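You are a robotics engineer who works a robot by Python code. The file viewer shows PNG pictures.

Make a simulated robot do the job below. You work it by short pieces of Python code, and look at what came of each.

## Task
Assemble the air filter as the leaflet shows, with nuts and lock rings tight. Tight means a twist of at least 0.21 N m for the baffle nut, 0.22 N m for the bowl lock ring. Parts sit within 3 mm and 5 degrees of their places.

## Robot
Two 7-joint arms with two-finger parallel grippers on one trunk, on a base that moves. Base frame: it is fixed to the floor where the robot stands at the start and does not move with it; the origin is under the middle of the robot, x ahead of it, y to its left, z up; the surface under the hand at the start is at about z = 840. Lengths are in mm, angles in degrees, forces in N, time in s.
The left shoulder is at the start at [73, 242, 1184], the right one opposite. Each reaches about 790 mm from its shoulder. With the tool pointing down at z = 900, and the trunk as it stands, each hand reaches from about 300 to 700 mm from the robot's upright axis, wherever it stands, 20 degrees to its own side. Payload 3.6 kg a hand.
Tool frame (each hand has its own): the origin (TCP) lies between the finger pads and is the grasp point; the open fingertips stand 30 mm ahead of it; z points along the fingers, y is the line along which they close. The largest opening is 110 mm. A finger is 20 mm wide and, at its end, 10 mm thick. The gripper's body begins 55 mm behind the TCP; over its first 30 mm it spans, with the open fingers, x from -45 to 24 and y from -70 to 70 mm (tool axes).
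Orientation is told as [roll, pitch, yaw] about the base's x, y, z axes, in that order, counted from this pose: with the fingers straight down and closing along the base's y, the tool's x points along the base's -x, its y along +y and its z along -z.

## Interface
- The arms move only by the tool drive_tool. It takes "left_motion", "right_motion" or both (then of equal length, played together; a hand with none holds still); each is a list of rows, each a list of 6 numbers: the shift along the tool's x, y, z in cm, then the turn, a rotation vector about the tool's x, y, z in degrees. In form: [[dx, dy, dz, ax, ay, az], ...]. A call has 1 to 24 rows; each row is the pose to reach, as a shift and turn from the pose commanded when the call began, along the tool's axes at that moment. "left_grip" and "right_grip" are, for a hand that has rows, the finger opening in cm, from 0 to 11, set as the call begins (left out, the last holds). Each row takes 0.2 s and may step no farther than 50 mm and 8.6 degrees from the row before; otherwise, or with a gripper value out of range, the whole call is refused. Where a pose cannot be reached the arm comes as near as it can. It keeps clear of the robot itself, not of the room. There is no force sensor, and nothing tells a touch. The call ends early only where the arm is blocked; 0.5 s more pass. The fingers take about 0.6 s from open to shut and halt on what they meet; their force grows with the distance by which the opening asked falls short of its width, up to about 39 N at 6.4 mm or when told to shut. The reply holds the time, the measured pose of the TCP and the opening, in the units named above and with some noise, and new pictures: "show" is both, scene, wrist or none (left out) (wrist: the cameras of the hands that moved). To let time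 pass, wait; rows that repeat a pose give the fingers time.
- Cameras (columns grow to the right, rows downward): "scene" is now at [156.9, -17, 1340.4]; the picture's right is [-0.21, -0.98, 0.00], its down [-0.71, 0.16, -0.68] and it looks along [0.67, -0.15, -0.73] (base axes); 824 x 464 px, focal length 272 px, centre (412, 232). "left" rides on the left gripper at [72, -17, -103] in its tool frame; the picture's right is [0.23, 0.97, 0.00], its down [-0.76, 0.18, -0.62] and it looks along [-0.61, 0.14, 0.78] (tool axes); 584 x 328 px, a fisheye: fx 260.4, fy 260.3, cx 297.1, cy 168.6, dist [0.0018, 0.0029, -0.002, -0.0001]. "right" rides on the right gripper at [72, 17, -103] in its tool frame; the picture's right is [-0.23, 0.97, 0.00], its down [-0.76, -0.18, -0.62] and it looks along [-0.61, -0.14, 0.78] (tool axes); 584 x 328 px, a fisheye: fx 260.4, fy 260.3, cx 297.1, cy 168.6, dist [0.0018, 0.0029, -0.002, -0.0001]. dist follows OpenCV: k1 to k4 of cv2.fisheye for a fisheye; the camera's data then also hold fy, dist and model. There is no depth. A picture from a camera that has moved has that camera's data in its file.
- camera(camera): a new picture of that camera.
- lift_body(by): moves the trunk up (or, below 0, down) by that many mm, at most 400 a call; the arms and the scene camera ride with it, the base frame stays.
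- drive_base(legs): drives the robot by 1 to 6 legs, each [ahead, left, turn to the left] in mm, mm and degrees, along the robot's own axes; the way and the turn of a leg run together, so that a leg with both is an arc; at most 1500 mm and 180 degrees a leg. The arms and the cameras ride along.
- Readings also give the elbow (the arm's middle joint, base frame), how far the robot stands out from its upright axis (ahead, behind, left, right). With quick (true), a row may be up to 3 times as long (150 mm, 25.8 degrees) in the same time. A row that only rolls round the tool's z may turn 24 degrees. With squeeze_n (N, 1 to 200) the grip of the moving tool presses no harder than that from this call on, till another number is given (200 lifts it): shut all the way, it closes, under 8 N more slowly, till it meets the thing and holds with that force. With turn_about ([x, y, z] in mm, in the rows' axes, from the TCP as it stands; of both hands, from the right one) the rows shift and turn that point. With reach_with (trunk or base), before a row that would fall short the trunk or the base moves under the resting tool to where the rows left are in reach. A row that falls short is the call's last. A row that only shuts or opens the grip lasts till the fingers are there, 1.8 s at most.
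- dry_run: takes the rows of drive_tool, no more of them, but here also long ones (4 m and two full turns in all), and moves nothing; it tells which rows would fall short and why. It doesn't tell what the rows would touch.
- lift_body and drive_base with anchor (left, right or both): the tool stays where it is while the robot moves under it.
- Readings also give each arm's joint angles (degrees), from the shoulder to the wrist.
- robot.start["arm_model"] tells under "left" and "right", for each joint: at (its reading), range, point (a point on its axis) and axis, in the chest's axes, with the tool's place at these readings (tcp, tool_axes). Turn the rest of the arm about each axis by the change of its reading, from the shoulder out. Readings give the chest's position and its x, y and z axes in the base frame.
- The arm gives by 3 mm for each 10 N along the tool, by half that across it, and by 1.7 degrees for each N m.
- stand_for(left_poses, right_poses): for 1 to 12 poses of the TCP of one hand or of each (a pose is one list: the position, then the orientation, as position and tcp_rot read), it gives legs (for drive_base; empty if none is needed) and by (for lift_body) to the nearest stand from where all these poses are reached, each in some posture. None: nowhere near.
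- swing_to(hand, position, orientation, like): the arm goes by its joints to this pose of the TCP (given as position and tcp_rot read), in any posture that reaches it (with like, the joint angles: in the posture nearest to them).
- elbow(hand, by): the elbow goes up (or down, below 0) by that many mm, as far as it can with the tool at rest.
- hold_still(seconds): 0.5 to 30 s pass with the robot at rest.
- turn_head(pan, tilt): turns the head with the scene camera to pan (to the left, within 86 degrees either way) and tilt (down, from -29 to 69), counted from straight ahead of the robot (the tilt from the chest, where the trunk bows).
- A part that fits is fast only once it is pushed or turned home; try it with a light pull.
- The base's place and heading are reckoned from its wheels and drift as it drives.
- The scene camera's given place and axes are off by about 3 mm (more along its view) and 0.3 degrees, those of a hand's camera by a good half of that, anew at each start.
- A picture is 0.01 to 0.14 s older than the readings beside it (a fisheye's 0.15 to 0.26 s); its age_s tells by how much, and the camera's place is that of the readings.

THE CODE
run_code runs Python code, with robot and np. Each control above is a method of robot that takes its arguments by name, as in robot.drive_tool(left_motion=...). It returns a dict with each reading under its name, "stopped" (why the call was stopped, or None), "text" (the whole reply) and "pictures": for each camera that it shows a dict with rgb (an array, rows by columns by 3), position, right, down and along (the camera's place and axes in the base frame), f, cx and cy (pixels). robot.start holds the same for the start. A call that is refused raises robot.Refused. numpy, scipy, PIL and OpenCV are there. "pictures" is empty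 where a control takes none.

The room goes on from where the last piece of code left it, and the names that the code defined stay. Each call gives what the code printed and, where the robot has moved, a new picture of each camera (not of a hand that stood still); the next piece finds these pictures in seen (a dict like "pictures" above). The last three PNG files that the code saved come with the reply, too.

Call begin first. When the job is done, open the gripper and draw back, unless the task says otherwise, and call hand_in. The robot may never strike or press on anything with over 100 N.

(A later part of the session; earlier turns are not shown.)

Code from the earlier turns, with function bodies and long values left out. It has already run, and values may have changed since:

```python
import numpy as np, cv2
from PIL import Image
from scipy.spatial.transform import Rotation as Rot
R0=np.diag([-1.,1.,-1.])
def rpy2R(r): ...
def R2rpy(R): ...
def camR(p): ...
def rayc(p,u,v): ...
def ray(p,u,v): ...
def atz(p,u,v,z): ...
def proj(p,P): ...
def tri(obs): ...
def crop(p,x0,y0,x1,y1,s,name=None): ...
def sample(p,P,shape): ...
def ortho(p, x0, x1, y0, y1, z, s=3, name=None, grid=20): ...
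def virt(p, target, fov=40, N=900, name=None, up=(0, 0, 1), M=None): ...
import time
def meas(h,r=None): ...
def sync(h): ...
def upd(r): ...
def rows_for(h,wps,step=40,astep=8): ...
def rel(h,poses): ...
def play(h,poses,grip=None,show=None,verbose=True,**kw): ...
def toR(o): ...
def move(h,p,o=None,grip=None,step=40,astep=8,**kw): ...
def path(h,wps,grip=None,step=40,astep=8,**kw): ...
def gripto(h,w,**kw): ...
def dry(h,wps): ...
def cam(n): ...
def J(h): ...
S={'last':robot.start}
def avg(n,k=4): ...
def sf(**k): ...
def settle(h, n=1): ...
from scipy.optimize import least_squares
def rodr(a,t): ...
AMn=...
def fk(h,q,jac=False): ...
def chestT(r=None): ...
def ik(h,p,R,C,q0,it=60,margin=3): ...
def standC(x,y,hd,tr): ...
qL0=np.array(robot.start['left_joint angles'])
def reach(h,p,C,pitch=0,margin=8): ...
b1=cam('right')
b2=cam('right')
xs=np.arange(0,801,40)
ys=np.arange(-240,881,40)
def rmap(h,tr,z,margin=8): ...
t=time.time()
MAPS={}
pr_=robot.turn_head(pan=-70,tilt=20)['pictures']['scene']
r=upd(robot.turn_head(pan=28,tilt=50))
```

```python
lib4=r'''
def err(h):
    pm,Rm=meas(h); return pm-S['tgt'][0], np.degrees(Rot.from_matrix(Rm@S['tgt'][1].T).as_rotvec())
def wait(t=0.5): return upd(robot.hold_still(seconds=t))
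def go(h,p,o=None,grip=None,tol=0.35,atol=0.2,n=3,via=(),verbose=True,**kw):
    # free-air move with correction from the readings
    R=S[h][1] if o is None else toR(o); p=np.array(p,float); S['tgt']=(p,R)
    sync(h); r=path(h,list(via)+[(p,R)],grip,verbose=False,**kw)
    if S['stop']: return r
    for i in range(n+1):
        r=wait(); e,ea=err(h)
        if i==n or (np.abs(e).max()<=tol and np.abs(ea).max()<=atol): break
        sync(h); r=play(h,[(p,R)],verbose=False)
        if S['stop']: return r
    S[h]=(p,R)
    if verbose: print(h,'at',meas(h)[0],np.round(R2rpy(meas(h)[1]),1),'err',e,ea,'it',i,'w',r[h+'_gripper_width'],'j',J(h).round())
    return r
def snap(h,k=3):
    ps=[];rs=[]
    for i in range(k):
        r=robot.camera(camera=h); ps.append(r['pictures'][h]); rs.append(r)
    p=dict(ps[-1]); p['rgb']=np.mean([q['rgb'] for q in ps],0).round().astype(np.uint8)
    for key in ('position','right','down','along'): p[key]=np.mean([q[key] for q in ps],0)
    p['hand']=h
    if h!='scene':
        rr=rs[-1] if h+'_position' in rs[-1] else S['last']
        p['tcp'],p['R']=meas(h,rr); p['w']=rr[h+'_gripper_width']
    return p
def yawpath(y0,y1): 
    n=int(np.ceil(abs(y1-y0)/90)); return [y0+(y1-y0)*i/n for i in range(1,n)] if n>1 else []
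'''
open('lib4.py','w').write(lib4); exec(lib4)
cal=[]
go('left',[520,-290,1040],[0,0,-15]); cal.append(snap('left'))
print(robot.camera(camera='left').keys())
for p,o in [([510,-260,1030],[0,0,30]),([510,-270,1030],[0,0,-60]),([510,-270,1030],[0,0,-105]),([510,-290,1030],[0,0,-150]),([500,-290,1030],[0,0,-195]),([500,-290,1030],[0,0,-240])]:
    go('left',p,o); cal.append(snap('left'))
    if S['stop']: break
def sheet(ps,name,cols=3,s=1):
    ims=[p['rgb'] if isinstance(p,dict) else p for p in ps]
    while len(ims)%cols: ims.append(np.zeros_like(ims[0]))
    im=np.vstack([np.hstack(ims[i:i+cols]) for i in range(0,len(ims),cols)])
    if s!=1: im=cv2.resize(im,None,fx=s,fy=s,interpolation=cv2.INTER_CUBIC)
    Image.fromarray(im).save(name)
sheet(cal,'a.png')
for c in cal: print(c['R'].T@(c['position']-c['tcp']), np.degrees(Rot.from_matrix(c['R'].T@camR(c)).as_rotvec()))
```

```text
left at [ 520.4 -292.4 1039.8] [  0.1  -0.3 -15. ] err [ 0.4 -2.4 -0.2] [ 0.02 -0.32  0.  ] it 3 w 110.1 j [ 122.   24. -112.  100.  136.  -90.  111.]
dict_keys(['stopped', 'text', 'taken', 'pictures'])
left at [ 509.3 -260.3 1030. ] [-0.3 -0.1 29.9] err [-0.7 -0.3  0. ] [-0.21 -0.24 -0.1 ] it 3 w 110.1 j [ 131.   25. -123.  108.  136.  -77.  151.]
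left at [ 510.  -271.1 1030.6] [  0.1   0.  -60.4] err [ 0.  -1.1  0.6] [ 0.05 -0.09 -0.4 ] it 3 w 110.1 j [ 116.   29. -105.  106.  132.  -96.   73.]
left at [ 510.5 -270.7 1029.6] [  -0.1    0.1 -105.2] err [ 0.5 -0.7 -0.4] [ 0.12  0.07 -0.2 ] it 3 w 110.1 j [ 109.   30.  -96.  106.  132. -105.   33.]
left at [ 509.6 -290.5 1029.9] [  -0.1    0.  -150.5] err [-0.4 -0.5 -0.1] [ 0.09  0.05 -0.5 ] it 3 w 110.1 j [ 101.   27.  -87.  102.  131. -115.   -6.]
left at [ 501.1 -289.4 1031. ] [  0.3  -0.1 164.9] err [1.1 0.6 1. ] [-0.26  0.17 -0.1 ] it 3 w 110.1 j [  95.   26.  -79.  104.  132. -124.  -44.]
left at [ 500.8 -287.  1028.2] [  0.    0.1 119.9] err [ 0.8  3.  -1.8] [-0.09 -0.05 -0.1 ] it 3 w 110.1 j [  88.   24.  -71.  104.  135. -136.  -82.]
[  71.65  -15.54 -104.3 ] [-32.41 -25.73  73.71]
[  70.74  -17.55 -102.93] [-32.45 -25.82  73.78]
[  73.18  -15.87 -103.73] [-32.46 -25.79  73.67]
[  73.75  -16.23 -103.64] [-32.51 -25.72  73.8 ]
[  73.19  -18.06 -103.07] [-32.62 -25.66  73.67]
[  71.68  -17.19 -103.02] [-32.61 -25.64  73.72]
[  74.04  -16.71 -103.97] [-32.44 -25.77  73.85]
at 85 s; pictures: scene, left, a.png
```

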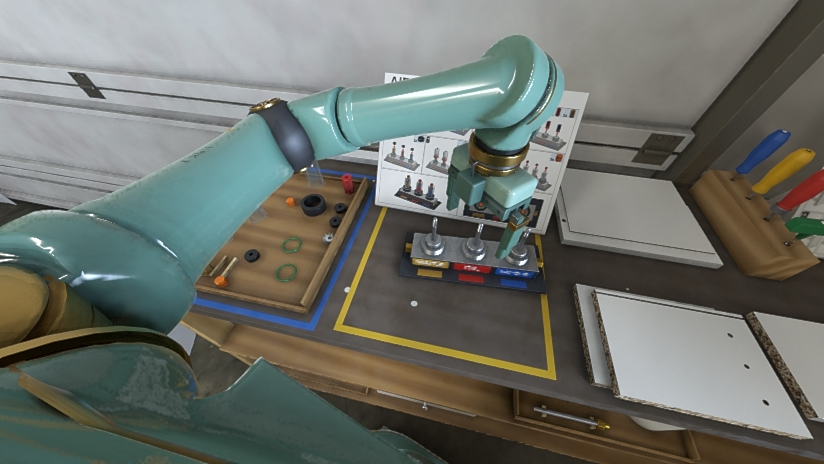

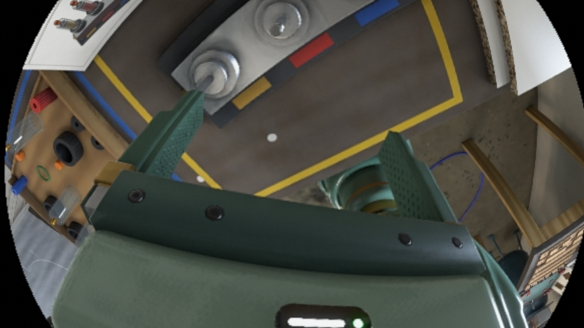

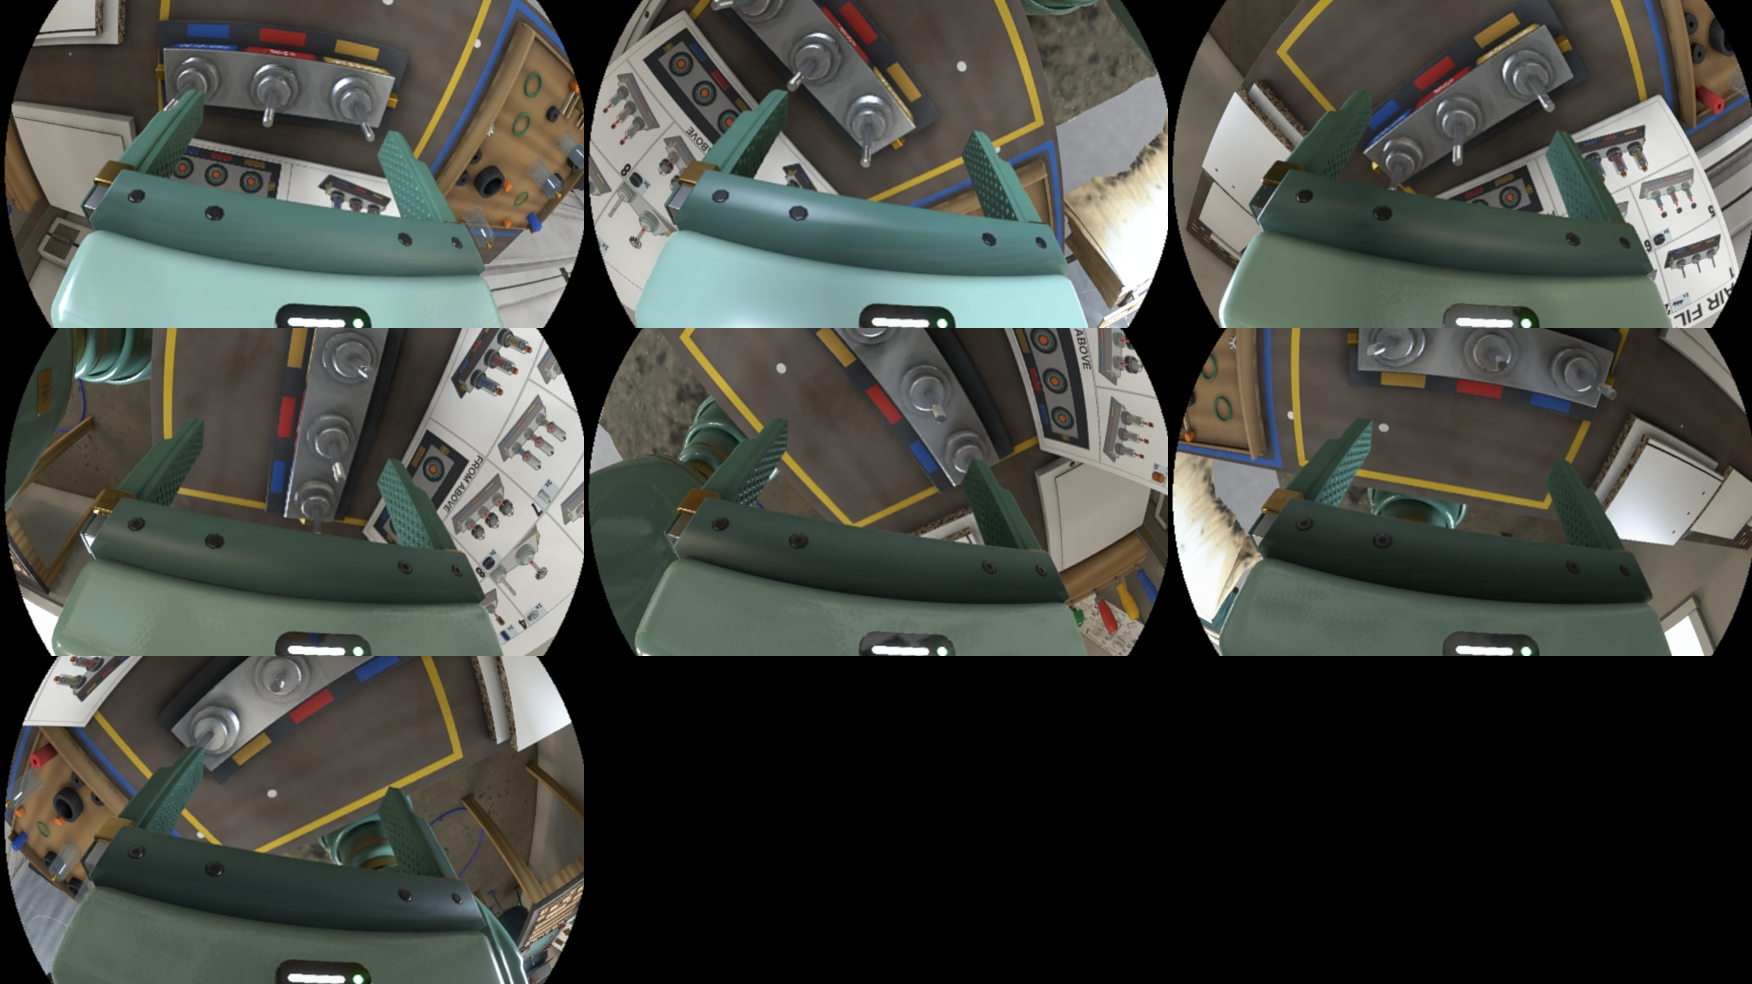

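```python
go('left',[510,-290,1030],[0,0,-105],n=0,via=[([505,-290,1030],[0,0,-170])])
def rep(tag):
    r=wait(); c=cam('left'); Rm=meas('left')[1]
    print(tag,r['left_position'],r['left_tcp_rot'],'cam',c['position'],'j',r['left_joint angles'],'ch',r['chest position'],r['robot x, y, heading']); return c
cs=[rep('0')]
for i in range(3):
    robot.drive_tool(left_motion=[[0]*6]); cs.append(rep('noop'))
for i in range(6):
    robot.drive_tool(left_motion=[[0,0.05,0,0,0,0]]); cs.append(rep('+y'))
for i in range(6):
    robot.drive_tool(left_motion=[[0,-0.05,0,0,0,0]]); cs.append(rep('-y'))
def blob(p,P,rad=12,s=4,kind='white',dbg=False):
    # centroid of a flat blob near P, in the plane z=P[2]
    im=ortho(p,P[0]-rad,P[0]+rad,P[1]-rad,P[1]+rad,P[2],s,grid=0).astype(float)
    R,G,B=im[...,0],im[...,1],im[...,2]
    f={'white':(R+G+B)/3,'red':R-(G+B)/2,'blue':B-(R+G)/2,'yellow':(R+G)/2-B,'green':G-(R+B)/2}[kind]
    lo=np.percentile(f,25); hi=np.percentile(f,97)
    m=(f>(lo+hi)/2).astype(np.uint8); n,lab,st,ce=cv2.connectedComponentsWithStats(m)
    if n<2: return None
    H=im.shape[0]; k=1+np.argmin([np.hypot(*(ce[i]-H/2))-0.3*np.sqrt(st[i,4]) +(1e3 if st[i,4]<20*s else 0) for i in range(1,n)])
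    mm=cv2.dilate((lab==k).astype(np.uint8),np.ones((2*s+1,2*s+1)))>0
    w=np.clip((f-lo)/(hi-lo)*2-0.5,0,1)*mm
    yy,xx=np.mgrid[:im.shape[0],:im.shape[1]]
    cy=(w*yy).sum()/w.sum(); cx=(w*xx).sum()/w.sum()
    return np.array([P[0]+rad-(cy+.5)/s,P[1]+rad-(cx+.5)/s,P[2]]), w.sum()/s/s
for c in cs:
    X,a=blob(c,[503,-305,849],40,kind='red'); print(X,round(a),proj(c,X)[0])
```

```text
left at [ 510.6 -290.2 1029.9] [  -0.1    0.1 -105. ] err [ 0.6 -0.2 -0.1] [0.12 0.07 0.  ] it 0 w 110.1 j [ 109.   26.  -97.  102.  132. -104.   33.]
0 [508.8, -291.7, 1031.3] [-0.1, 0.2, -105.0] cam [ 511.1 -216.3 1134.2] j [109.5, 26.2, -96.9, 101.9, 132.0, -104.1, 32.7] ch [110.7, -156.3, 1186.7] [65.2, -129.5, -30.3]
noop [508.8, -291.8, 1031.3] [-0.1, 0.1, -105.1] cam [ 511.1 -216.3 1134.2] j [109.5, 26.2, -96.9, 101.8, 132.0, -104.1, 32.7] ch [110.7, -156.3, 1186.7] [65.2, -129.5, -30.3]
noop [508.8, -291.8, 1031.3] [-0.1, 0.1, -105.1] cam [ 511.1 -216.3 1134.1] j [109.5, 26.2, -96.9, 101.8, 132.0, -104.1, 32.7] ch [110.7, -156.3, 1186.7] [65.2, -129.5, -30.3]
noop [508.8, -291.8, 1031.3] [-0.1, 0.1, -105.1] cam [ 511.1 -216.3 1134.1] j [109.5, 26.2, -96.9, 101.8, 132.0, -104.1, 32.7] ch [110.7, -156.3, 1186.7] [65.2, -129.5, -30.3]
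+y [508.8, -291.8, 1031.3] [-0.1, 0.1, -105.1] cam [ 511.1 -216.3 1134.1] j [109.5, 26.2, -96.9, 101.8, 132.0, -104.1, 32.7] ch [110.7, -156.3, 1186.7] [65.2, -129.5, -30.3]
+y [510.0, -291.9, 1031.1] [-0.1, 0.1, -105.1] cam [ 513.  -216.1 1133.6] j [109.4, 26.2, -96.9, 101.5, 131.9, -104.2, 32.5] ch [110.8, -156.3, 1186.7] [65.2, -129.5, -30.3]
+y [509.9, -291.9, 1031.1] [-0.1, 0.1, -105.1] cam [ 513.  -216.1 1133.7] j [109.4, 26.2, -96.9, 101.5, 131.9, -104.2, 32.5] ch [110.7, -156.3, 1186.7] [65.2, -129.5, -30.3]
+y [511.4, -291.2, 1030.1] [-0.1, 0.1, -105.0] cam [ 514.3 -216.9 1135. ] j [109.4, 26.3, -96.9, 101.4, 132.0, -104.3, 32.2] ch [110.7, -156.2, 1186.7] [65.2, -129.5, -30.3]
+y [511.8, -291.6, 1029.6] [-0.1, 0.1, -105.1] cam [ 514.6 -217.4 1134.5] j [109.3, 26.3, -96.9, 101.3, 131.9, -104.3, 32.2] ch [110.7, -156.3, 1186.7] [65.2, -129.5, -30.3]
+y [511.8, -291.6, 1029.6] [-0.1, 0.1, -105.1] cam [ 514.6 -217.3 1134.5] j [109.3, 26.3, -96.9, 101.3, 131.9, -104.3, 32.2] ch [110.7, -156.3, 1186.7] [65.2, -129.5, -30.3]
-y [511.8, -291.6, 1029.6] [-0.1, 0.1, -105.1] cam [ 514.6 -217.3 1134.5] j [109.3, 26.3, -96.9, 101.3, 131.9, -104.3, 32.2] ch [110.7, -156.3, 1186.7] [65.2, -129.5, -30.3]
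-y [510.2, -291.7, 1030.5] [-0.1, 0.1, -105.0] cam [ 513.9 -215.6 1133.8] j [109.0, 26.4, -95.9, 101.6, 132.3, -105.5, 33.2] ch [111.7, -157.2, 1184.9] [65.2, -129.5, -30.3]
-y [509.9, -292.1, 1031.0] [-0.1, 0.1, -105.1] cam [ 513.  -218.7 1134. ] j [109.1, 26.3, -95.9, 101.7, 132.3, -105.5, 33.2] ch [111.7, -157.2, 1184.9] [65.2, -129.5, -30.3]
-y [509.9, -292.1, 1030.9] [-0.1, 0.1, -105.1] cam [ 513.  -218.7 1134. ] j [109.1, 26.3, -95.9, 101.7, 132.3, -105.5, 33.2] ch [111.7, -157.2, 1184.9] [65.2, -129.5, -30.3]
-y [508.9, -290.6, 1029.8] [-0.1, 0.1, -105.0] cam [ 513.5 -215.5 1132.9] j [109.1, 26.4, -95.9, 101.9, 132.3, -105.4, 33.4] ch [111.7, -157.1, 1184.9] [65.2, -129.5, -30.3]
-y [508.8, -290.7, 1029.8] [-0.1, 0.1, -105.1] cam [ 513.5 -215.5 1132.9] j [109.1, 26.4, -95.9, 101.9, 132.3, -105.4, 33.4] ch [111.7, -157.2, 1184.9] [65.2, -129.5, -30.3]
[ 495.25 -304.14  849.  ] 751 [285.88  72.47]
[ 495.43 -304.01  849.  ] 754 [286.02  72.36]
[ 495.41 -304.03  849.  ] 755 [286.01  72.39]
[ 495.43 -303.99  849.  ] 755 [286.02  72.36]
[ 495.42 -304.01  849.  ] 754 [286.01  72.37]
[ 495.92 -303.37  849.  ] 756 [284.75  72.22]
[ 495.94 -303.45  849.  ] 755 [284.76  72.24]
[ 495.88 -304.97  849.  ] 761 [283.51  72.51]
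[ 495.79 -305.17  849.  ] 761 [283.13  72.44]
[ 495.79 -305.08  849.  ] 763 [283.13  72.43]
[ 495.78 -305.08  849.  ] 762 [283.12  72.44]
[ 496.49 -303.1   849.  ] 756 [284.15  72.33]
[ 496.34 -306.03  849.  ] 753 [284.73  71.96]
[ 496.3  -306.03  849.  ] 752 [284.71  71.96]
[ 497.34 -303.51  849.  ] 751 [285.24  72.73]
[ 497.34 -303.47  849.  ] 749 [285.24  72.7 ]
at 103 s; pictures: scene, left
```

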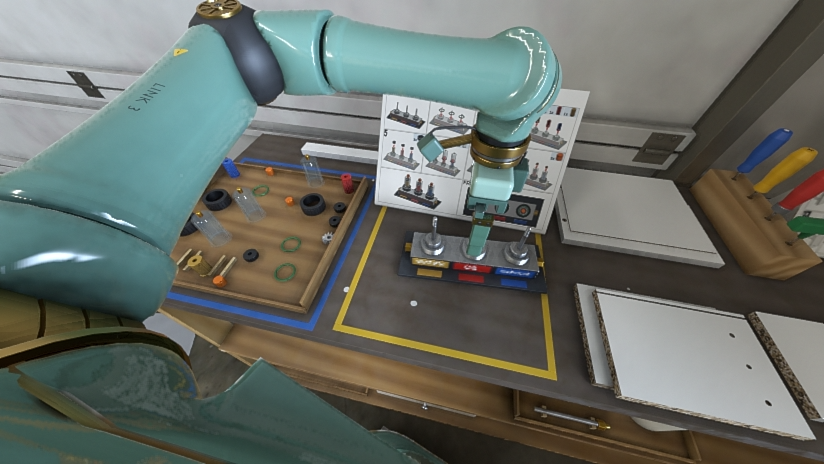

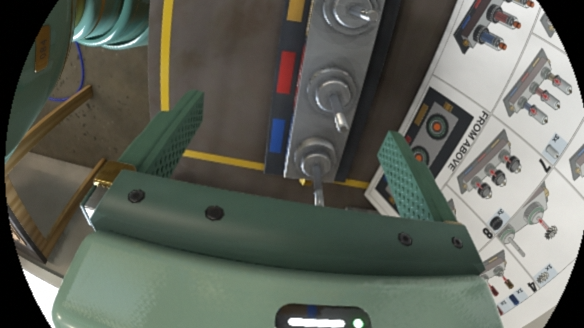

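```python
lib5=r'''
LOG={'left':[],'right':[]}
def go(h,p,o=None,grip=None,via=(),verbose=True,w=0.5,**kw):
    R=S[h][1] if o is None else toR(o); p=np.array(p,float); S['tgt']=(p,R)
    r=path(h,list(via)+[(p,R)],grip,verbose=False,**kw)
    if S['stop']: return r
    if w: r=wait(w)
    e,ea=err(h); LOG[h].append((S[h],meas(h),J(h)))
    if verbose: print(h,'cmd',p,np.round(R2rpy(R),1),'err',e,ea,'w',r[h+'_gripper_width'],'j',J(h).round())
    return r
def snap(h,k=2):
    ps=[robot.camera(camera=h)['pictures'][h] for i in range(k)]
    p=dict(ps[-1]); p['rgb']=np.mean([q['rgb'] for q in ps],0).round().astype(np.uint8)
    p['hand']=h; p['raw']=(np.array(p['position']),camR(p))
    if h!='scene':
        p['tcp'],p['R']=meas(h); p['w']=S['last'][h+'_gripper_width']; p['cmd']=S[h]; p['j']=J(h); p['chest']=chestT()
        if h in MOUNT: setpose(p,*S[h])
    return p
def setpose(p,t,R):
    mp,mR=MOUNT[p['hand']]; Rc=R@mR
    p['position']=t+R@mp; p['right'],p['down'],p['along']=Rc.T; p['pose']=(np.array(t),R); return p
'''
open('lib5.py','w').write(lib5); exec(lib5); MOUNT={}
cal2=[]
poses=[([470,-250,1020],[0,0,-105]),([480,-260,1010],[0,0,-150]),([480,-260,1010],[0,0,-195]),([480,-260,1010],[0,0,-240]),
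([470,-270,1020],[0,-20,-200]),([450,-260,1010],[0,20,-195]),([450,-270,1020],[20,0,-160]),([450,-230,1020],[-20,0,-130]),
([460,-220,1020],[0,-20,-105]),([470,-210,1030],[0,0,-70]),([450,-250,1010],[0,0,-30]),([420,-250,980],[0,-25,-15]),([470,-250,1020],[0,15,-15]),([450,-270,1020],[0,0,20]),([450,-270,1020],[20,0,-15]),([450,-220,1020],[-20,0,-15]),([420,-240,940],[0,0,-15])]
for p,o in poses:
    go('left',p,o); 
    if S['stop']: break
    cal2.append(snap('left'))
sheet(cal2,'a.png',4,0.75)
```

```text
left cmd [ 470. -250. 1020.] [   0.    0. -105.] err [ 1.  -1.3  2.9] [0. 0. 0.] w 110.1 j [ 110.   32.  -97.  116.  130. -102.   40.]
left cmd [ 480. -260. 1010.] [   0.    0. -150.] err [ 1.  -1.1  0.3] [ 0.09  0.05 -0.2 ] w 110.1 j [ 101.   31.  -90.  113.  129. -110.   -2.]
left cmd [ 480. -260. 1010.] [  0.   0. 165.] err [-0.5 -0.3  0.4] [0.24 0.14 0.1 ] w 110.1 j [  94.   30.  -81.  113.  130. -121.  -41.]
left cmd [ 480. -260. 1010.] [  0.   0. 120.] err [-0.6 -1.1  0.6] [-0.04 -0.14 -0.2 ] w 110.1 j [  86.   29.  -73.  113.  132. -132.  -80.]
left cmd [ 470. -270. 1020.] [  0. -20. 160.] err [-0.8 -1.3  0.2] [-0.09  0.03  0.13] w 110.1 j [  96.   27.  -83.   98.  150. -121.  -54.]
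left cmd [ 450. -260. 1010.] [  0.  20. 165.] err [-0.8 -0.8 -1.8] [-0.12 -0.07 -0.23] w 110.1 j [ 101.   26.  -91.  128.  115. -120.  -23.]
left cmd [ 450. -270. 1020.] [  20.    0. -160.] err [-0.9 -0.7  0.7] [-0.  -0.  -0.1] w 110.1 j [  93.   36.  -81.  130.  106. -103.   -4.]
left cmd [ 450. -230. 1020.] [ -20.    0. -130.] err [-2.  -1.3  0.3] [-0.21 -0.09  0.  ] w 110.1 j [ 107.   29.  -98.  108.  151. -112.   14.]
left cmd [ 460. -220. 1020.] [   0.  -20. -105.] err [ 0.1 -2.3  1. ] [ 0.14 -0.23  0.07] w 110.1 j [100.  50. -88. 131. 115. -85.  32.]
left cmd [ 470. -210. 1030.] [  0.   0. -70.] err [ 0.2 -1.2 -0.3] [-0.03  0.09 -0.2 ] w 110.1 j [ 116.   38. -102.  123.  131.  -98.   73.]
left cmd [ 450. -250. 1010.] [  0.   0. -30.] err [ 0.4 -2.4 -0.1] [ 0.17 -0.1  -0.1 ] w 110.1 j [ 119.   28. -109.  119.  128.  -88.  112.]
left cmd [ 420. -250.  980.] [  0. -25. -15.] err [-1.6 -1.8 -0.1] [ 0.06 -0.12 -0.26] w 110.1 j [ 126.   12. -119.  134.  100.  -87.  162.]
left cmd [ 470. -250. 1020.] [ -0.  15. -15.] err [-1.  -0.4 -0.6] [0.12 0.07 0.07] w 110.1 j [ 118.   29. -111.  106.  146.  -91.  111.]
left cmd [ 450. -270. 1020.] [ 0.  0. 20.] err [-1.1 -1.2  0.2] [-0.03 -0.22 -0.2 ] w 110.1 j [ 130.   21. -119.  115.  133.  -76.  154.]
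left cmd [ 450. -270. 1020.] [ 20.   0. -15.] err [-0.2 -1.6  0.4] [ 0.05  0.19 -0.  ] w 110.1 j [ 127.    9. -118.  104.  148. -100.  127.]
left cmd [ 450. -220. 1020.] [-20.   0. -15.] err [-1.6  0.3  1.9] [ 0.12 -0.34 -0.1 ] w 110.1 j [ 115.   48. -105.  133.  113.  -72.  119.]
left cmd [ 420. -240.  940.] [  0.   0. -15.] err [ 1.   0.5 -0.1] [-0.04  0.22 -0.1 ] w 110.1 j [ 112.   25. -115.  124.  112.  -80.  134.]
at 135 s; pictures: scene, left, a.png
```

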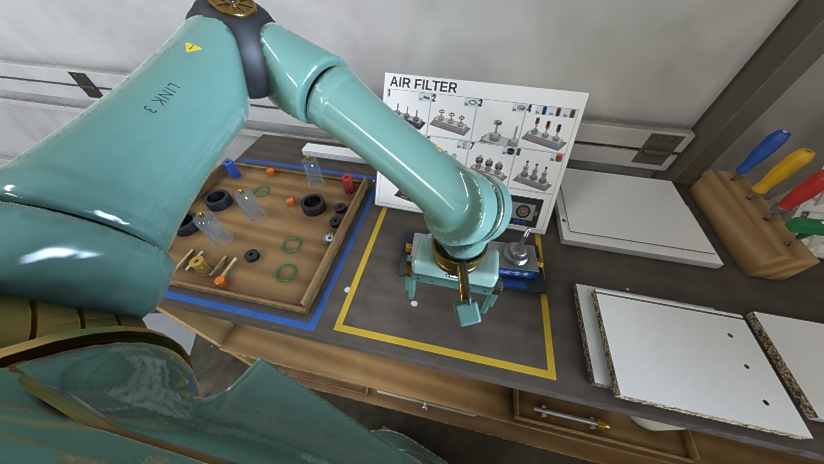

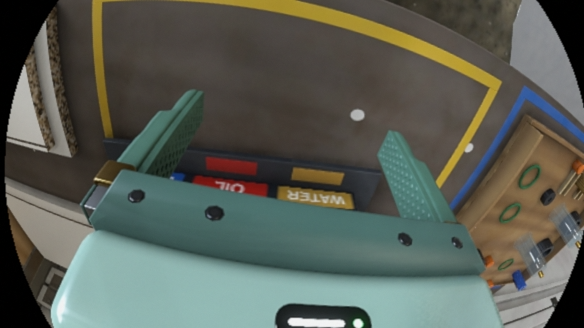

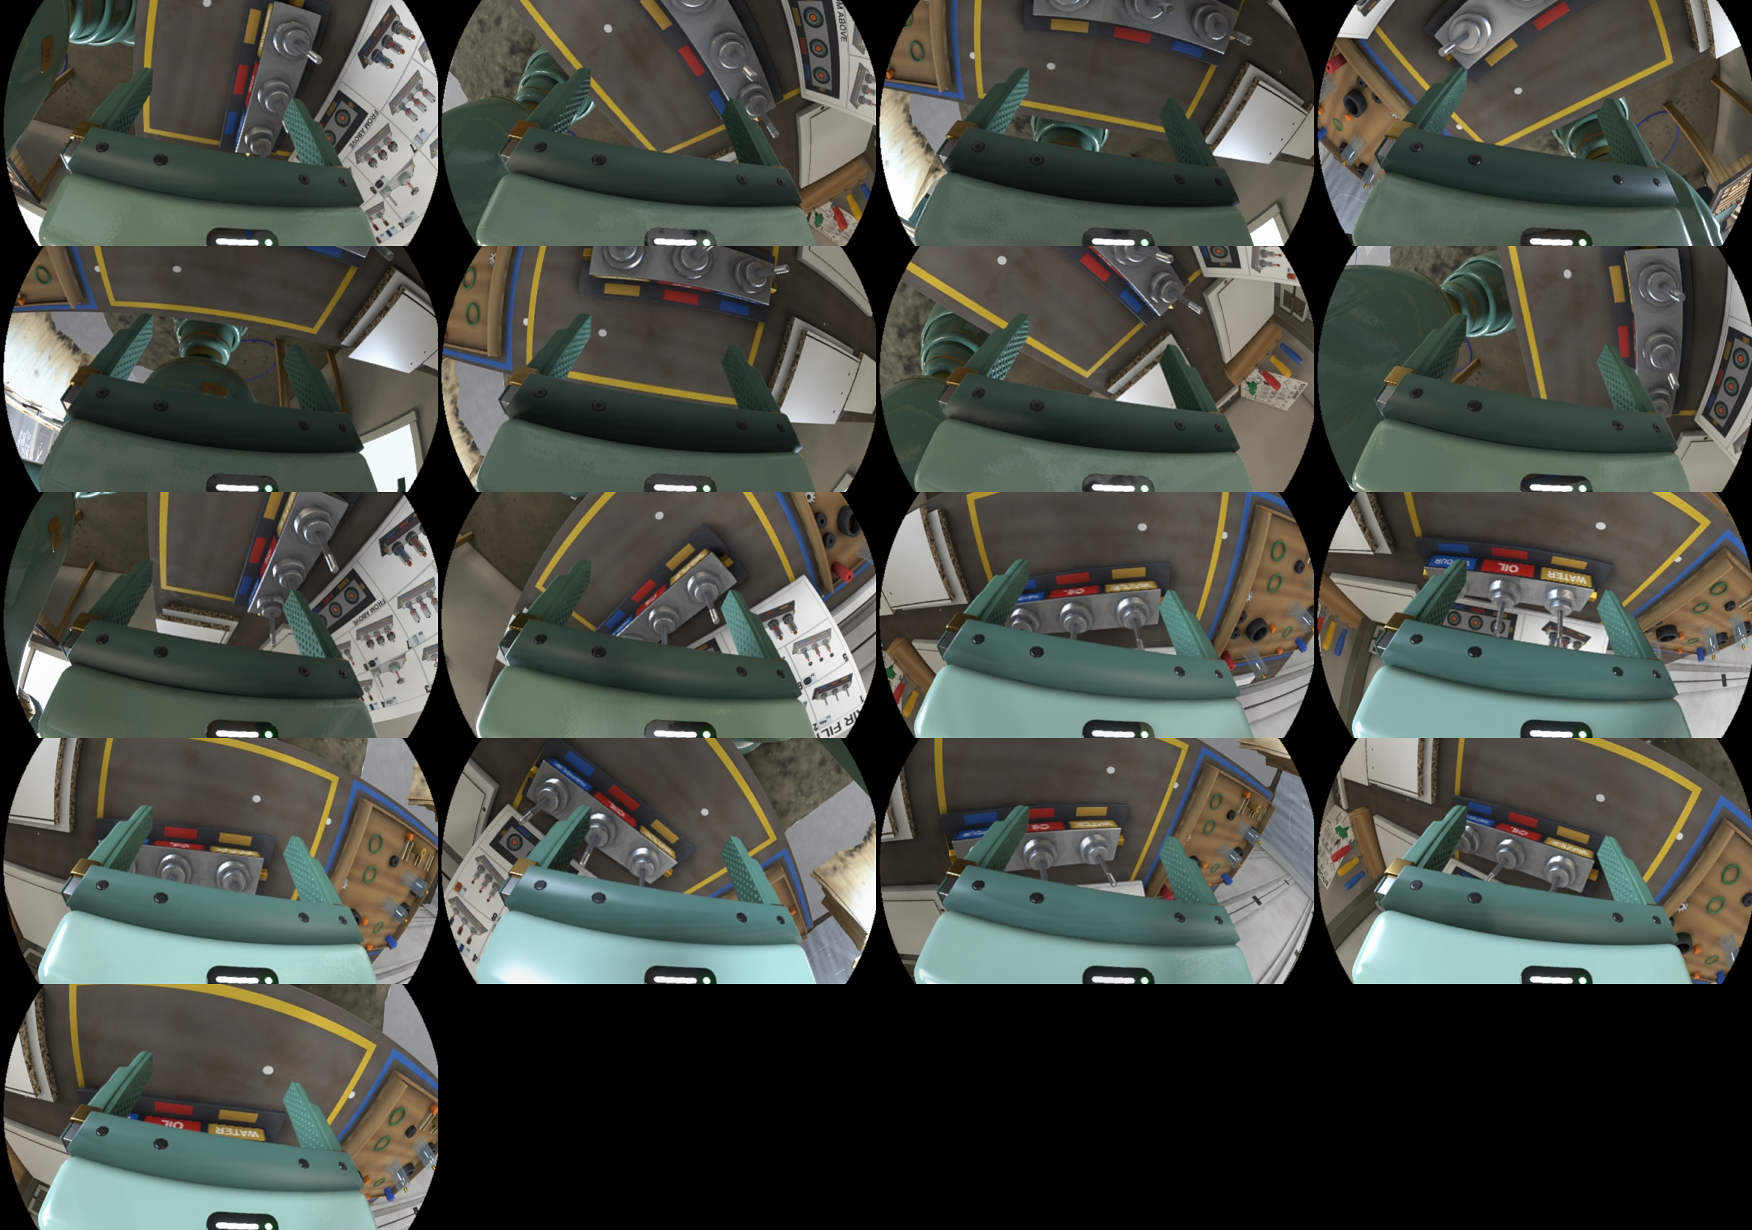

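```python
lib6=r'''
def feat(p,P,kind,ang=-11.3,hx=13,hy=33,s=3,ret=False):
    # centroid of a flat patch near P (plane z=P[2]); window hx by hy, turned by ang
    a=np.radians(ang); ex=np.array([np.cos(a),np.sin(a),0]); ey=np.array([-np.sin(a),np.cos(a),0])
    U,V=np.meshgrid(np.arange(-hx,hx+.01,1/s),np.arange(-hy,hy+.01,1/s),indexing='ij')
    PP=np.array(P)+U.reshape(-1,1)*ex+V.reshape(-1,1)*ey
    im=sample(p,PP,U.shape).astype(float); R,G,B=im[...,0],im[...,1],im[...,2]
    f={'white':(R+G+B)/3,'red':R-(G+B)/2,'blue':B-(R+G)/2,'yellow':(R+G)/2-B}[kind]
    if kind!='white': f=f+0.5*(0.3*R+0.59*G+0.11*B)
    c=(np.abs(U)<2)&(np.abs(V)<(2 if kind=='white' else 15))
    hi=np.median(f[c]); lo=np.percentile(f,20)
    if hi-lo<25: return None
    m=(f>(lo+hi)/2).astype(np.uint8); n,lab,st,ce=cv2.connectedComponentsWithStats(m)
    k=lab[U.shape[0]//2,U.shape[1]//2]
    if k==0: return None
    mk=lab==k
    if mk[0].any() or mk[-1].any() or mk[:,0].any() or mk[:,-1].any(): return None
    mm=cv2.dilate(mk.astype(np.uint8),np.ones((5,5)))>0
    w=np.clip((f-lo)/(hi-lo)*2-0.5,0,1)*mm
    X=np.array(P)+(w*U).sum()/w.sum()*ex+(w*V).sum()/w.sum()*ey
    uv=proj(p,PP[mk.ravel()])
    if uv[:,1].min()<1.5: return None
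    return X,w.sum()/s/s
def getf(p,name):
    P,kind,area=FE[name]
    kw=dict(hx=11,hy=11) if kind=='white' else {}
    r=feat(p,P,kind,**kw)
    if r is None: return None
    r=feat(p,r[0],kind,**kw)
    if r is None or abs(r[1]/area-1)>(0.3 if kind=='white' else 0.09): return None
    return proj(p,r[0])[0],r[0],r[1]
'''
open('lib6.py','w').write(lib6); exec(lib6)
FE={'red':(np.array([496,-304.5,849.]),'red',755),'yel':(np.array([513,-220.5,849.]),'yellow',755),'blu':(np.array([479.3,-388.7,849.]),'blue',755),'dot':(np.array([446,-183.,841]),'white',113)}
for i,c in enumerate(cal2):
    o=[]
    for k in FE:
        P,kind,area=FE[k]; r=feat(c,P,kind,**(dict(hx=11,hy=11) if kind=='white' else {}))
        o.append('%s %s'%(k,'-' if r is None else '%s %d'%((r[0]-P)[:2].round(1),r[1])))
    print(i,' | '.join(o))
```

```text
0 red [0.9 0. ] 753 | yel [-0.  -0.1] 759 | blu [1.5 1.1] 740 | dot -
1 red [0.8 0.7] 735 | yel - | blu [1.8 4.9] 653 | dot -
2 red [ 4.2 -0.9] 717 | yel [ 3.1 -0.9] 733 | blu [ 5.  -0.4] 754 | dot -
3 red [ 2.7 -2.1] 713 | yel [ 1.6 -2.9] 730 | blu - | dot -
4 red - | yel - | blu - | dot -
5 red [ 1.3 -1.4] 732 | yel [ 0.2 -1.3] 748 | blu [ 2.1 -0.6] 728 | dot -
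6 red [2.  1.6] 719 | yel - | blu [3.  2.8] 719 | dot -
7 red [ 1.2 -0. ] 724 | yel [ 0.3 -0.2] 743 | blu - | dot -
8 red [-0.6  1.2] 756 | yel - | blu [-0.1  2.1] 739 | dot -
9 red [-0.8  0.3] 756 | yel [-2.1 -0.5] 765 | blu [-0.2  1.3] 755 | dot [ 4.  -2.4] 117
10 red [-2.1 -2.5] 775 | yel [-3.1 -2.6] 782 | blu - | dot -
11 red [-0.5 -2.3] 762 | yel [-1.6 -2.9] 775 | blu [ 0.3 -1.7] 753 | dot -
12 red [-0.4 -1.2] 766 | yel [-1.5 -0.9] 776 | blu - | dot [ 4.1 -3.5] 132
13 red [-0.2 -3.1] 754 | yel [-1.2 -3.6] 766 | blu [ 0.5 -2.7] 742 | dot -
14 red [0.9 4.6] 574 | yel [-1.7 -1.9] 787 | blu - | dot -
15 red [ 0.4 -2. ] 747 | yel [-0.8 -2.9] 773 | blu [ 1.2 -1. ] 715 | dot -
16 red [-0.6 -1.8] 782 | yel [-1.8 -1.7] 788 | blu - | dot [ 2.9 -4.3] 120
at 135 s; pictures: none, as the robot has not moved
```

```python
FE['dot']=(np.array([450.5,-185.5,841]),'white',120)
FE['red']=(np.array([497,-305.5,849.]),'red',745); FE['yel']=(np.array([513,-222,849.]),'yellow',755); FE['blu']=(np.array([481,-388.7,849.]),'blue',745)
for c in cal: c['raw']=(np.array(c['position']),camR(c))
allv=cal2+cal
obs=[]
for i,c in enumerate(allv):
    for k in FE:
        r=getf(c,k)
        if r is not None: obs.append((i,k,r[0]))
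print(len(obs))
# nominal mount from readings
mp0=np.mean([c['R'].T@(c['raw'][0]-c['tcp']) for c in allv],0); mR0=Rot.from_matrix([c['R'].T@c['raw'][1] for c in allv]).mean().as_matrix()
print(mp0,mR0)
mp0=np.array([72,-17,-103.])
names=list(FE)
def RV(v): return Rot.from_rotvec(np.radians(v)).as_matrix()
def projc(p,o,Rc,X):
    q=dict(p); q['position']=o; q['right'],q['down'],q['along']=Rc.T; return proj(q,X)[0]
def unpack(x):
    mp=mp0+x[:3]; mR=mR0@RV(x[3:6]); F=x[6:18].reshape(4,3); T=x[18:24]; D=x[24:].reshape(-1,6); return mp,mR,F,T,D
cen=np.array([470,-260,1010.])
def resid(x,sc_=0.5,sr=0.08):
    mp,mR,F,T,D=unpack(x); out=[]; P=[]
    for i,c in enumerate(allv):
        t=c['tcp']+D[i,:3]; R=RV(D[i,3:])@c['R']; P.append((t,R))
        out+=list(D[i,:3]/0.8)+list(D[i,3:]/0.1)
        out+=list((t+R@mp0-c['raw'][0])/0.8)+list(np.degrees(Rot.from_matrix(R@mR0@c['raw'][1].T).as_rotvec())/0.1)
        if 'cmd' in c:
            tc=cen+RV(T[3:])@(c['cmd'][0]-cen)+T[:3]; Rc=RV(T[3:])@c['cmd'][1]
            out+=list((t-tc)/sc_)+list(np.degrees(Rot.from_matrix(R@Rc.T).as_rotvec())/sr)
    for i,k,uv in obs:
        t,R=P[i]; out+=list((projc(allv[i],t+R@mp,R@mR,F[names.index(k)])-uv)/0.15)
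    out+=list(x[:3]/2)+list(x[3:6]/0.25)
    return np.array(out)
x0=np.r_[np.zeros(6),np.array([FE[k][0] for k in names]).ravel(),np.zeros(6+6*len(allv))]
t=time.time(); sol=least_squares(resid,x0,loss='soft_l1',f_scale=2,max_nfev=15); print(time.time()-t,sol.cost)
mp,mR,F,T,D=unpack(sol.x); sd=np.sqrt(np.diag(np.linalg.inv(sol.jac.T@sol.jac)))
print('mount',sol.x[:6],sd[:6]); print(F,sd[6:18]); print('T',T,sd[18:24])
rr=resid(sol.x); print('px',np.std(rr[-6-2*len(obs):-6])*.15)
for i,c in enumerate(cal2):
    t=c['tcp']+D[i,:3]; R=RV(D[i,3:])@c['R']; tc=cen+RV(T[3:])@(c['cmd'][0]-cen)+T[:3]; Rc=RV(T[3:])@c['cmd'][1]
    C=c['chest']; pf,Rf=fk('left',c['j'])
    print(i,'true-cmd',t-tc,np.degrees(Rot.from_matrix(R@Rc.T).as_rotvec()),'true-read',D[i,:3],'true-fk',t-(C[0]+C[1]@pf))
```

```text
70
[  72.69  -16.93 -103.22] [[ 0.23 -0.76 -0.61]
 [ 0.97  0.18  0.14]
 [-0.   -0.62  0.78]]
14.29102373123169 134.98117634181682
mount [-0.68  0.81 -1.35 -0.09  0.02  0.04] [0.48 0.43 0.63 0.08 0.1  0.1 ]
[[ 496.81 -306.27  849.91]
 [ 512.73 -222.36  850.  ]
 [ 480.79 -389.69  849.97]
 [ 451.66 -186.95  839.73]] [0.19 0.21 0.65 0.21 0.22 0.66 0.3  0.44 0.68 0.23 0.28 0.68]
T [-0.19 -0.69  0.34  0.01 -0.03 -0.09] [0.2  0.19 0.19 0.03 0.03 0.03]
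px 0.08441865466234359
0 true-cmd [1.16 0.18 1.15] [0.06 0.02 0.05] true-read [-0.02  0.78 -1.41] true-fk [ 1.01  0.79 -1.06]
1 true-cmd [ 0.73  0.06 -0.07] [ 0.03  0.03 -0.08] true-read [-0.46  0.45 -0.03] true-fk [ 1.11  0.94 -1.24]
2 true-cmd [-0.21  0.46  0.06] [0.13 0.14 0.12] true-read [0.1  0.06 0.01] true-fk [ 0.68  0.09 -1.02]
3 true-cmd [ 0.22  0.1  -0.21] [-0.02 -0.01 -0.04] true-read [ 0.64  0.5  -0.47] true-fk [ 0.59 -0.21 -0.94]
4 true-cmd [ 0.61  0.19 -0.36] [-0.05 -0.01  0.08] true-read [ 1.2   0.8  -0.23] true-fk [ 0.8  -0.33 -0.89]
5 true-cmd [-0.5  -0.85 -0.69] [-0.09  0.04 -0.14] true-read [ 0.11 -0.71  1.44] true-fk [ 0.55 -0.27 -1.01]
6 true-cmd [-0.46  0.11  0.41] [-0.03  0.01  0.01] true-read [0.23 0.15 0.03] true-fk [-0.13 -1.05 -0.24]
7 true-cmd [-0.77 -0.07 -0.15] [-0.15 -0.04 -0.02] true-read [ 1.08  0.57 -0.12] true-fk [ 0.24 -1.17 -0.25]
8 true-cmd [ 0.08 -0.05 -0.3 ] [ 0.09 -0.09  0.09] true-read [-0.15  1.58 -0.96] true-fk [ 0.14 -1.09 -0.84]
9 true-cmd [ 0.06  0.08 -0.03] [-0.06  0.11  0.01] true-read [-0.26  0.59  0.62] true-fk [-0.3  -1.08 -0.4 ]
10 true-cmd [ 0.75 -0.49 -0.16] [ 0.09 -0.1  -0.05] true-read [0.18 1.25 0.27] true-fk [ 0.94  0.28 -0.17]
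11 true-cmd [-0.93 -0.66 -0.04] [ 0.07 -0.06 -0.11] true-read [0.52 0.54 0.38] true-fk [-0.04 -0.12 -0.72]
12 true-cmd [ 0.07  0.12 -0.39] [0.01 0.06 0.06] true-read [ 0.9  -0.17  0.55] true-fk [-0.1  -0.1  -0.46]
13 true-cmd [-0.31 -0.78  0.14] [-0.06 -0.12 -0.1 ] true-read [ 0.58 -0.24  0.26] true-fk [ 0.68 -1.03 -0.72]
14 true-cmd [-0.25  0.18  0.3 ] [0.02 0.17 0.09] true-read [-0.26  1.12  0.23] true-fk [ 0.1  -1.15 -0.44]
15 true-cmd [-0.73  0.29  1.  ] [ 0.02 -0.2   0.02] true-read [ 0.74 -0.67 -0.56] true-fk [ 1.82  0.28 -0.98]
16 true-cmd [ 0.74  0.89 -0.11] [-0.06  0.06 -0.03] true-read [-0.38 -0.21  0.3 ] true-fk [ 1.18 -0.38 -1.17]
at 135 s; pictures: none, as the robot has not moved
```

```python
MOUNT['left']=(mp.copy(),mR.copy())
for k,Fk in zip(names,F): FE[k]=(Fk.copy(),)+FE[k][1:]
for i,c in enumerate(allv):
    c['hand']='left'; setpose(c,c['tcp']+D[i,:3],RV(D[i,3:])@c['R'])
S['left']=(cen+RV(T[3:])@(S['left'][0]-cen)+T[:3],RV(T[3:])@S['left'][1]); LOG['left']=[]
ey=F[1]-F[2]; ey[2]=0; print(np.linalg.norm(ey)/2); ey/=np.linalg.norm(ey); ex=np.cross(ey,[0,0,1]); print(np.degrees(np.arctan2(ex[1],ex[0])))
Fm=F[:3].mean(0); Fm[2]=0
ST=[Fm+51*ex+k*85*ey for k in (1,0,-1)]; print(ST)
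def circ(c,z,r,n=72):
    a=np.linspace(0,2*np.pi,n,endpoint=False); return np.c_[c[0]+r*np.cos(a),c[1]+r*np.sin(a),np.full(n,z)]
def ov(p,target,fov,N,circles=(),pts=(),M=None,up=(0,0,1),n=36):
    o=np.array(p['position']); a=np.array(target)-o
    if np.hypot(a[0],a[1])<0.2*abs(a[2]) and up==(0,0,1): up=(1,0,0)
    v=virt(p,target,fov,N,M=M,up=up); im=v['rgb'].copy()
    cols=[(255,0,0),(0,255,0),(255,0,255),(0,255,255),(255,255,0),(255,128,0)]
    for i,cc in enumerate(circles):
        P=cc if isinstance(cc,np.ndarray) else circ(*cc,n)
        for u in proj(v,P): cv2.circle(im,(int(round(u[0]*16)),int(round(u[1]*16))),16,cols[i%6],-1,cv2.LINE_AA,4)
    for P in pts:
        u=proj(v,P)[0]; cv2.drawMarker(im,(int(round(u[0])),int(round(u[1]))),(255,0,0),cv2.MARKER_CROSS,9,1)
    v['ov']=im; return v
def fovfor(p,target,size): return 2*np.degrees(np.arctan(size/2/np.linalg.norm(np.array(target)-p['position'])))
ims=[]
for c in [cal[0],cal[2],cal[3],cal[4],cal[6],cal2[11]]:
    s=ST[1]; tg=[s[0],s[1],920]
    ims.append(ov(c,tg,fovfor(c,tg,95),520,[(s,902,16.5),(s,892,24),(s,964,4)])['ov'])
sheet(ims,'a.png',3)
```

```text
85.17335551419328
-10.807251735278284
[array([ 562.81, -232.18,    0.  ]), array([ 546.87, -315.67,    0.  ]), array([ 530.94, -399.16,    0.  ])]
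at 135 s; pictures: a.png
```

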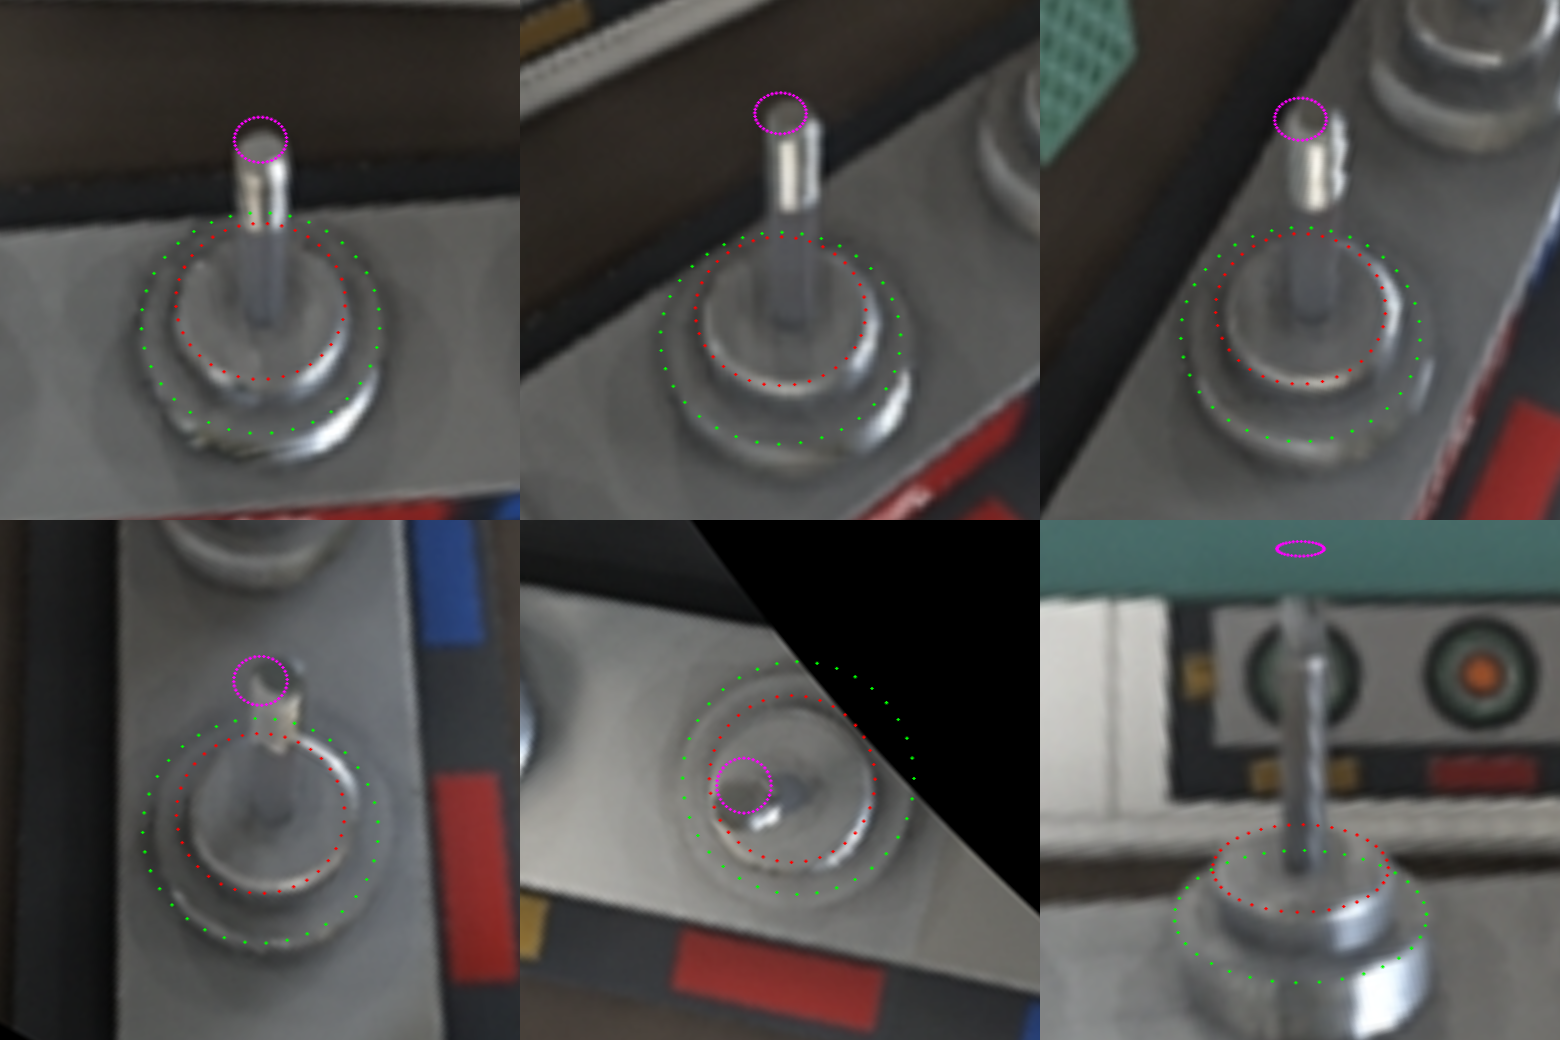

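```python
ST=[Fm+48.8*ex+k*85.1*ey for k in (1,0,-1)]; print(ST)
def stview(cs,k,name,extra=None,size=85,zc=925):
    ims=[]
    for c in cs:
        s=ST[k]; tg=[s[0],s[1],zc]
        ims.append(ov(c,tg,fovfor(c,tg,size),520,extra(s) if extra else [(s,902,16.5),(s,892.5,24),(s,964,3),(s,944,4)],n=24)['ov'])
    return ims
sheet(stview([cal[0],cal[2],cal[3],cal[4],cal[6],cal2[8]],1,''),'a.png',3)
sheet(stview([cal[0],cal[1],cal[2]],0,'')+stview([cal[2],cal[3],cal[5]],2,''),'b.png',3)
```

```text
[array([ 560.67, -231.67,    0.  ]), array([ 544.71, -315.26,    0.  ]), array([ 528.76, -398.85,    0.  ])]
at 135 s; pictures: a.png, b.png
```

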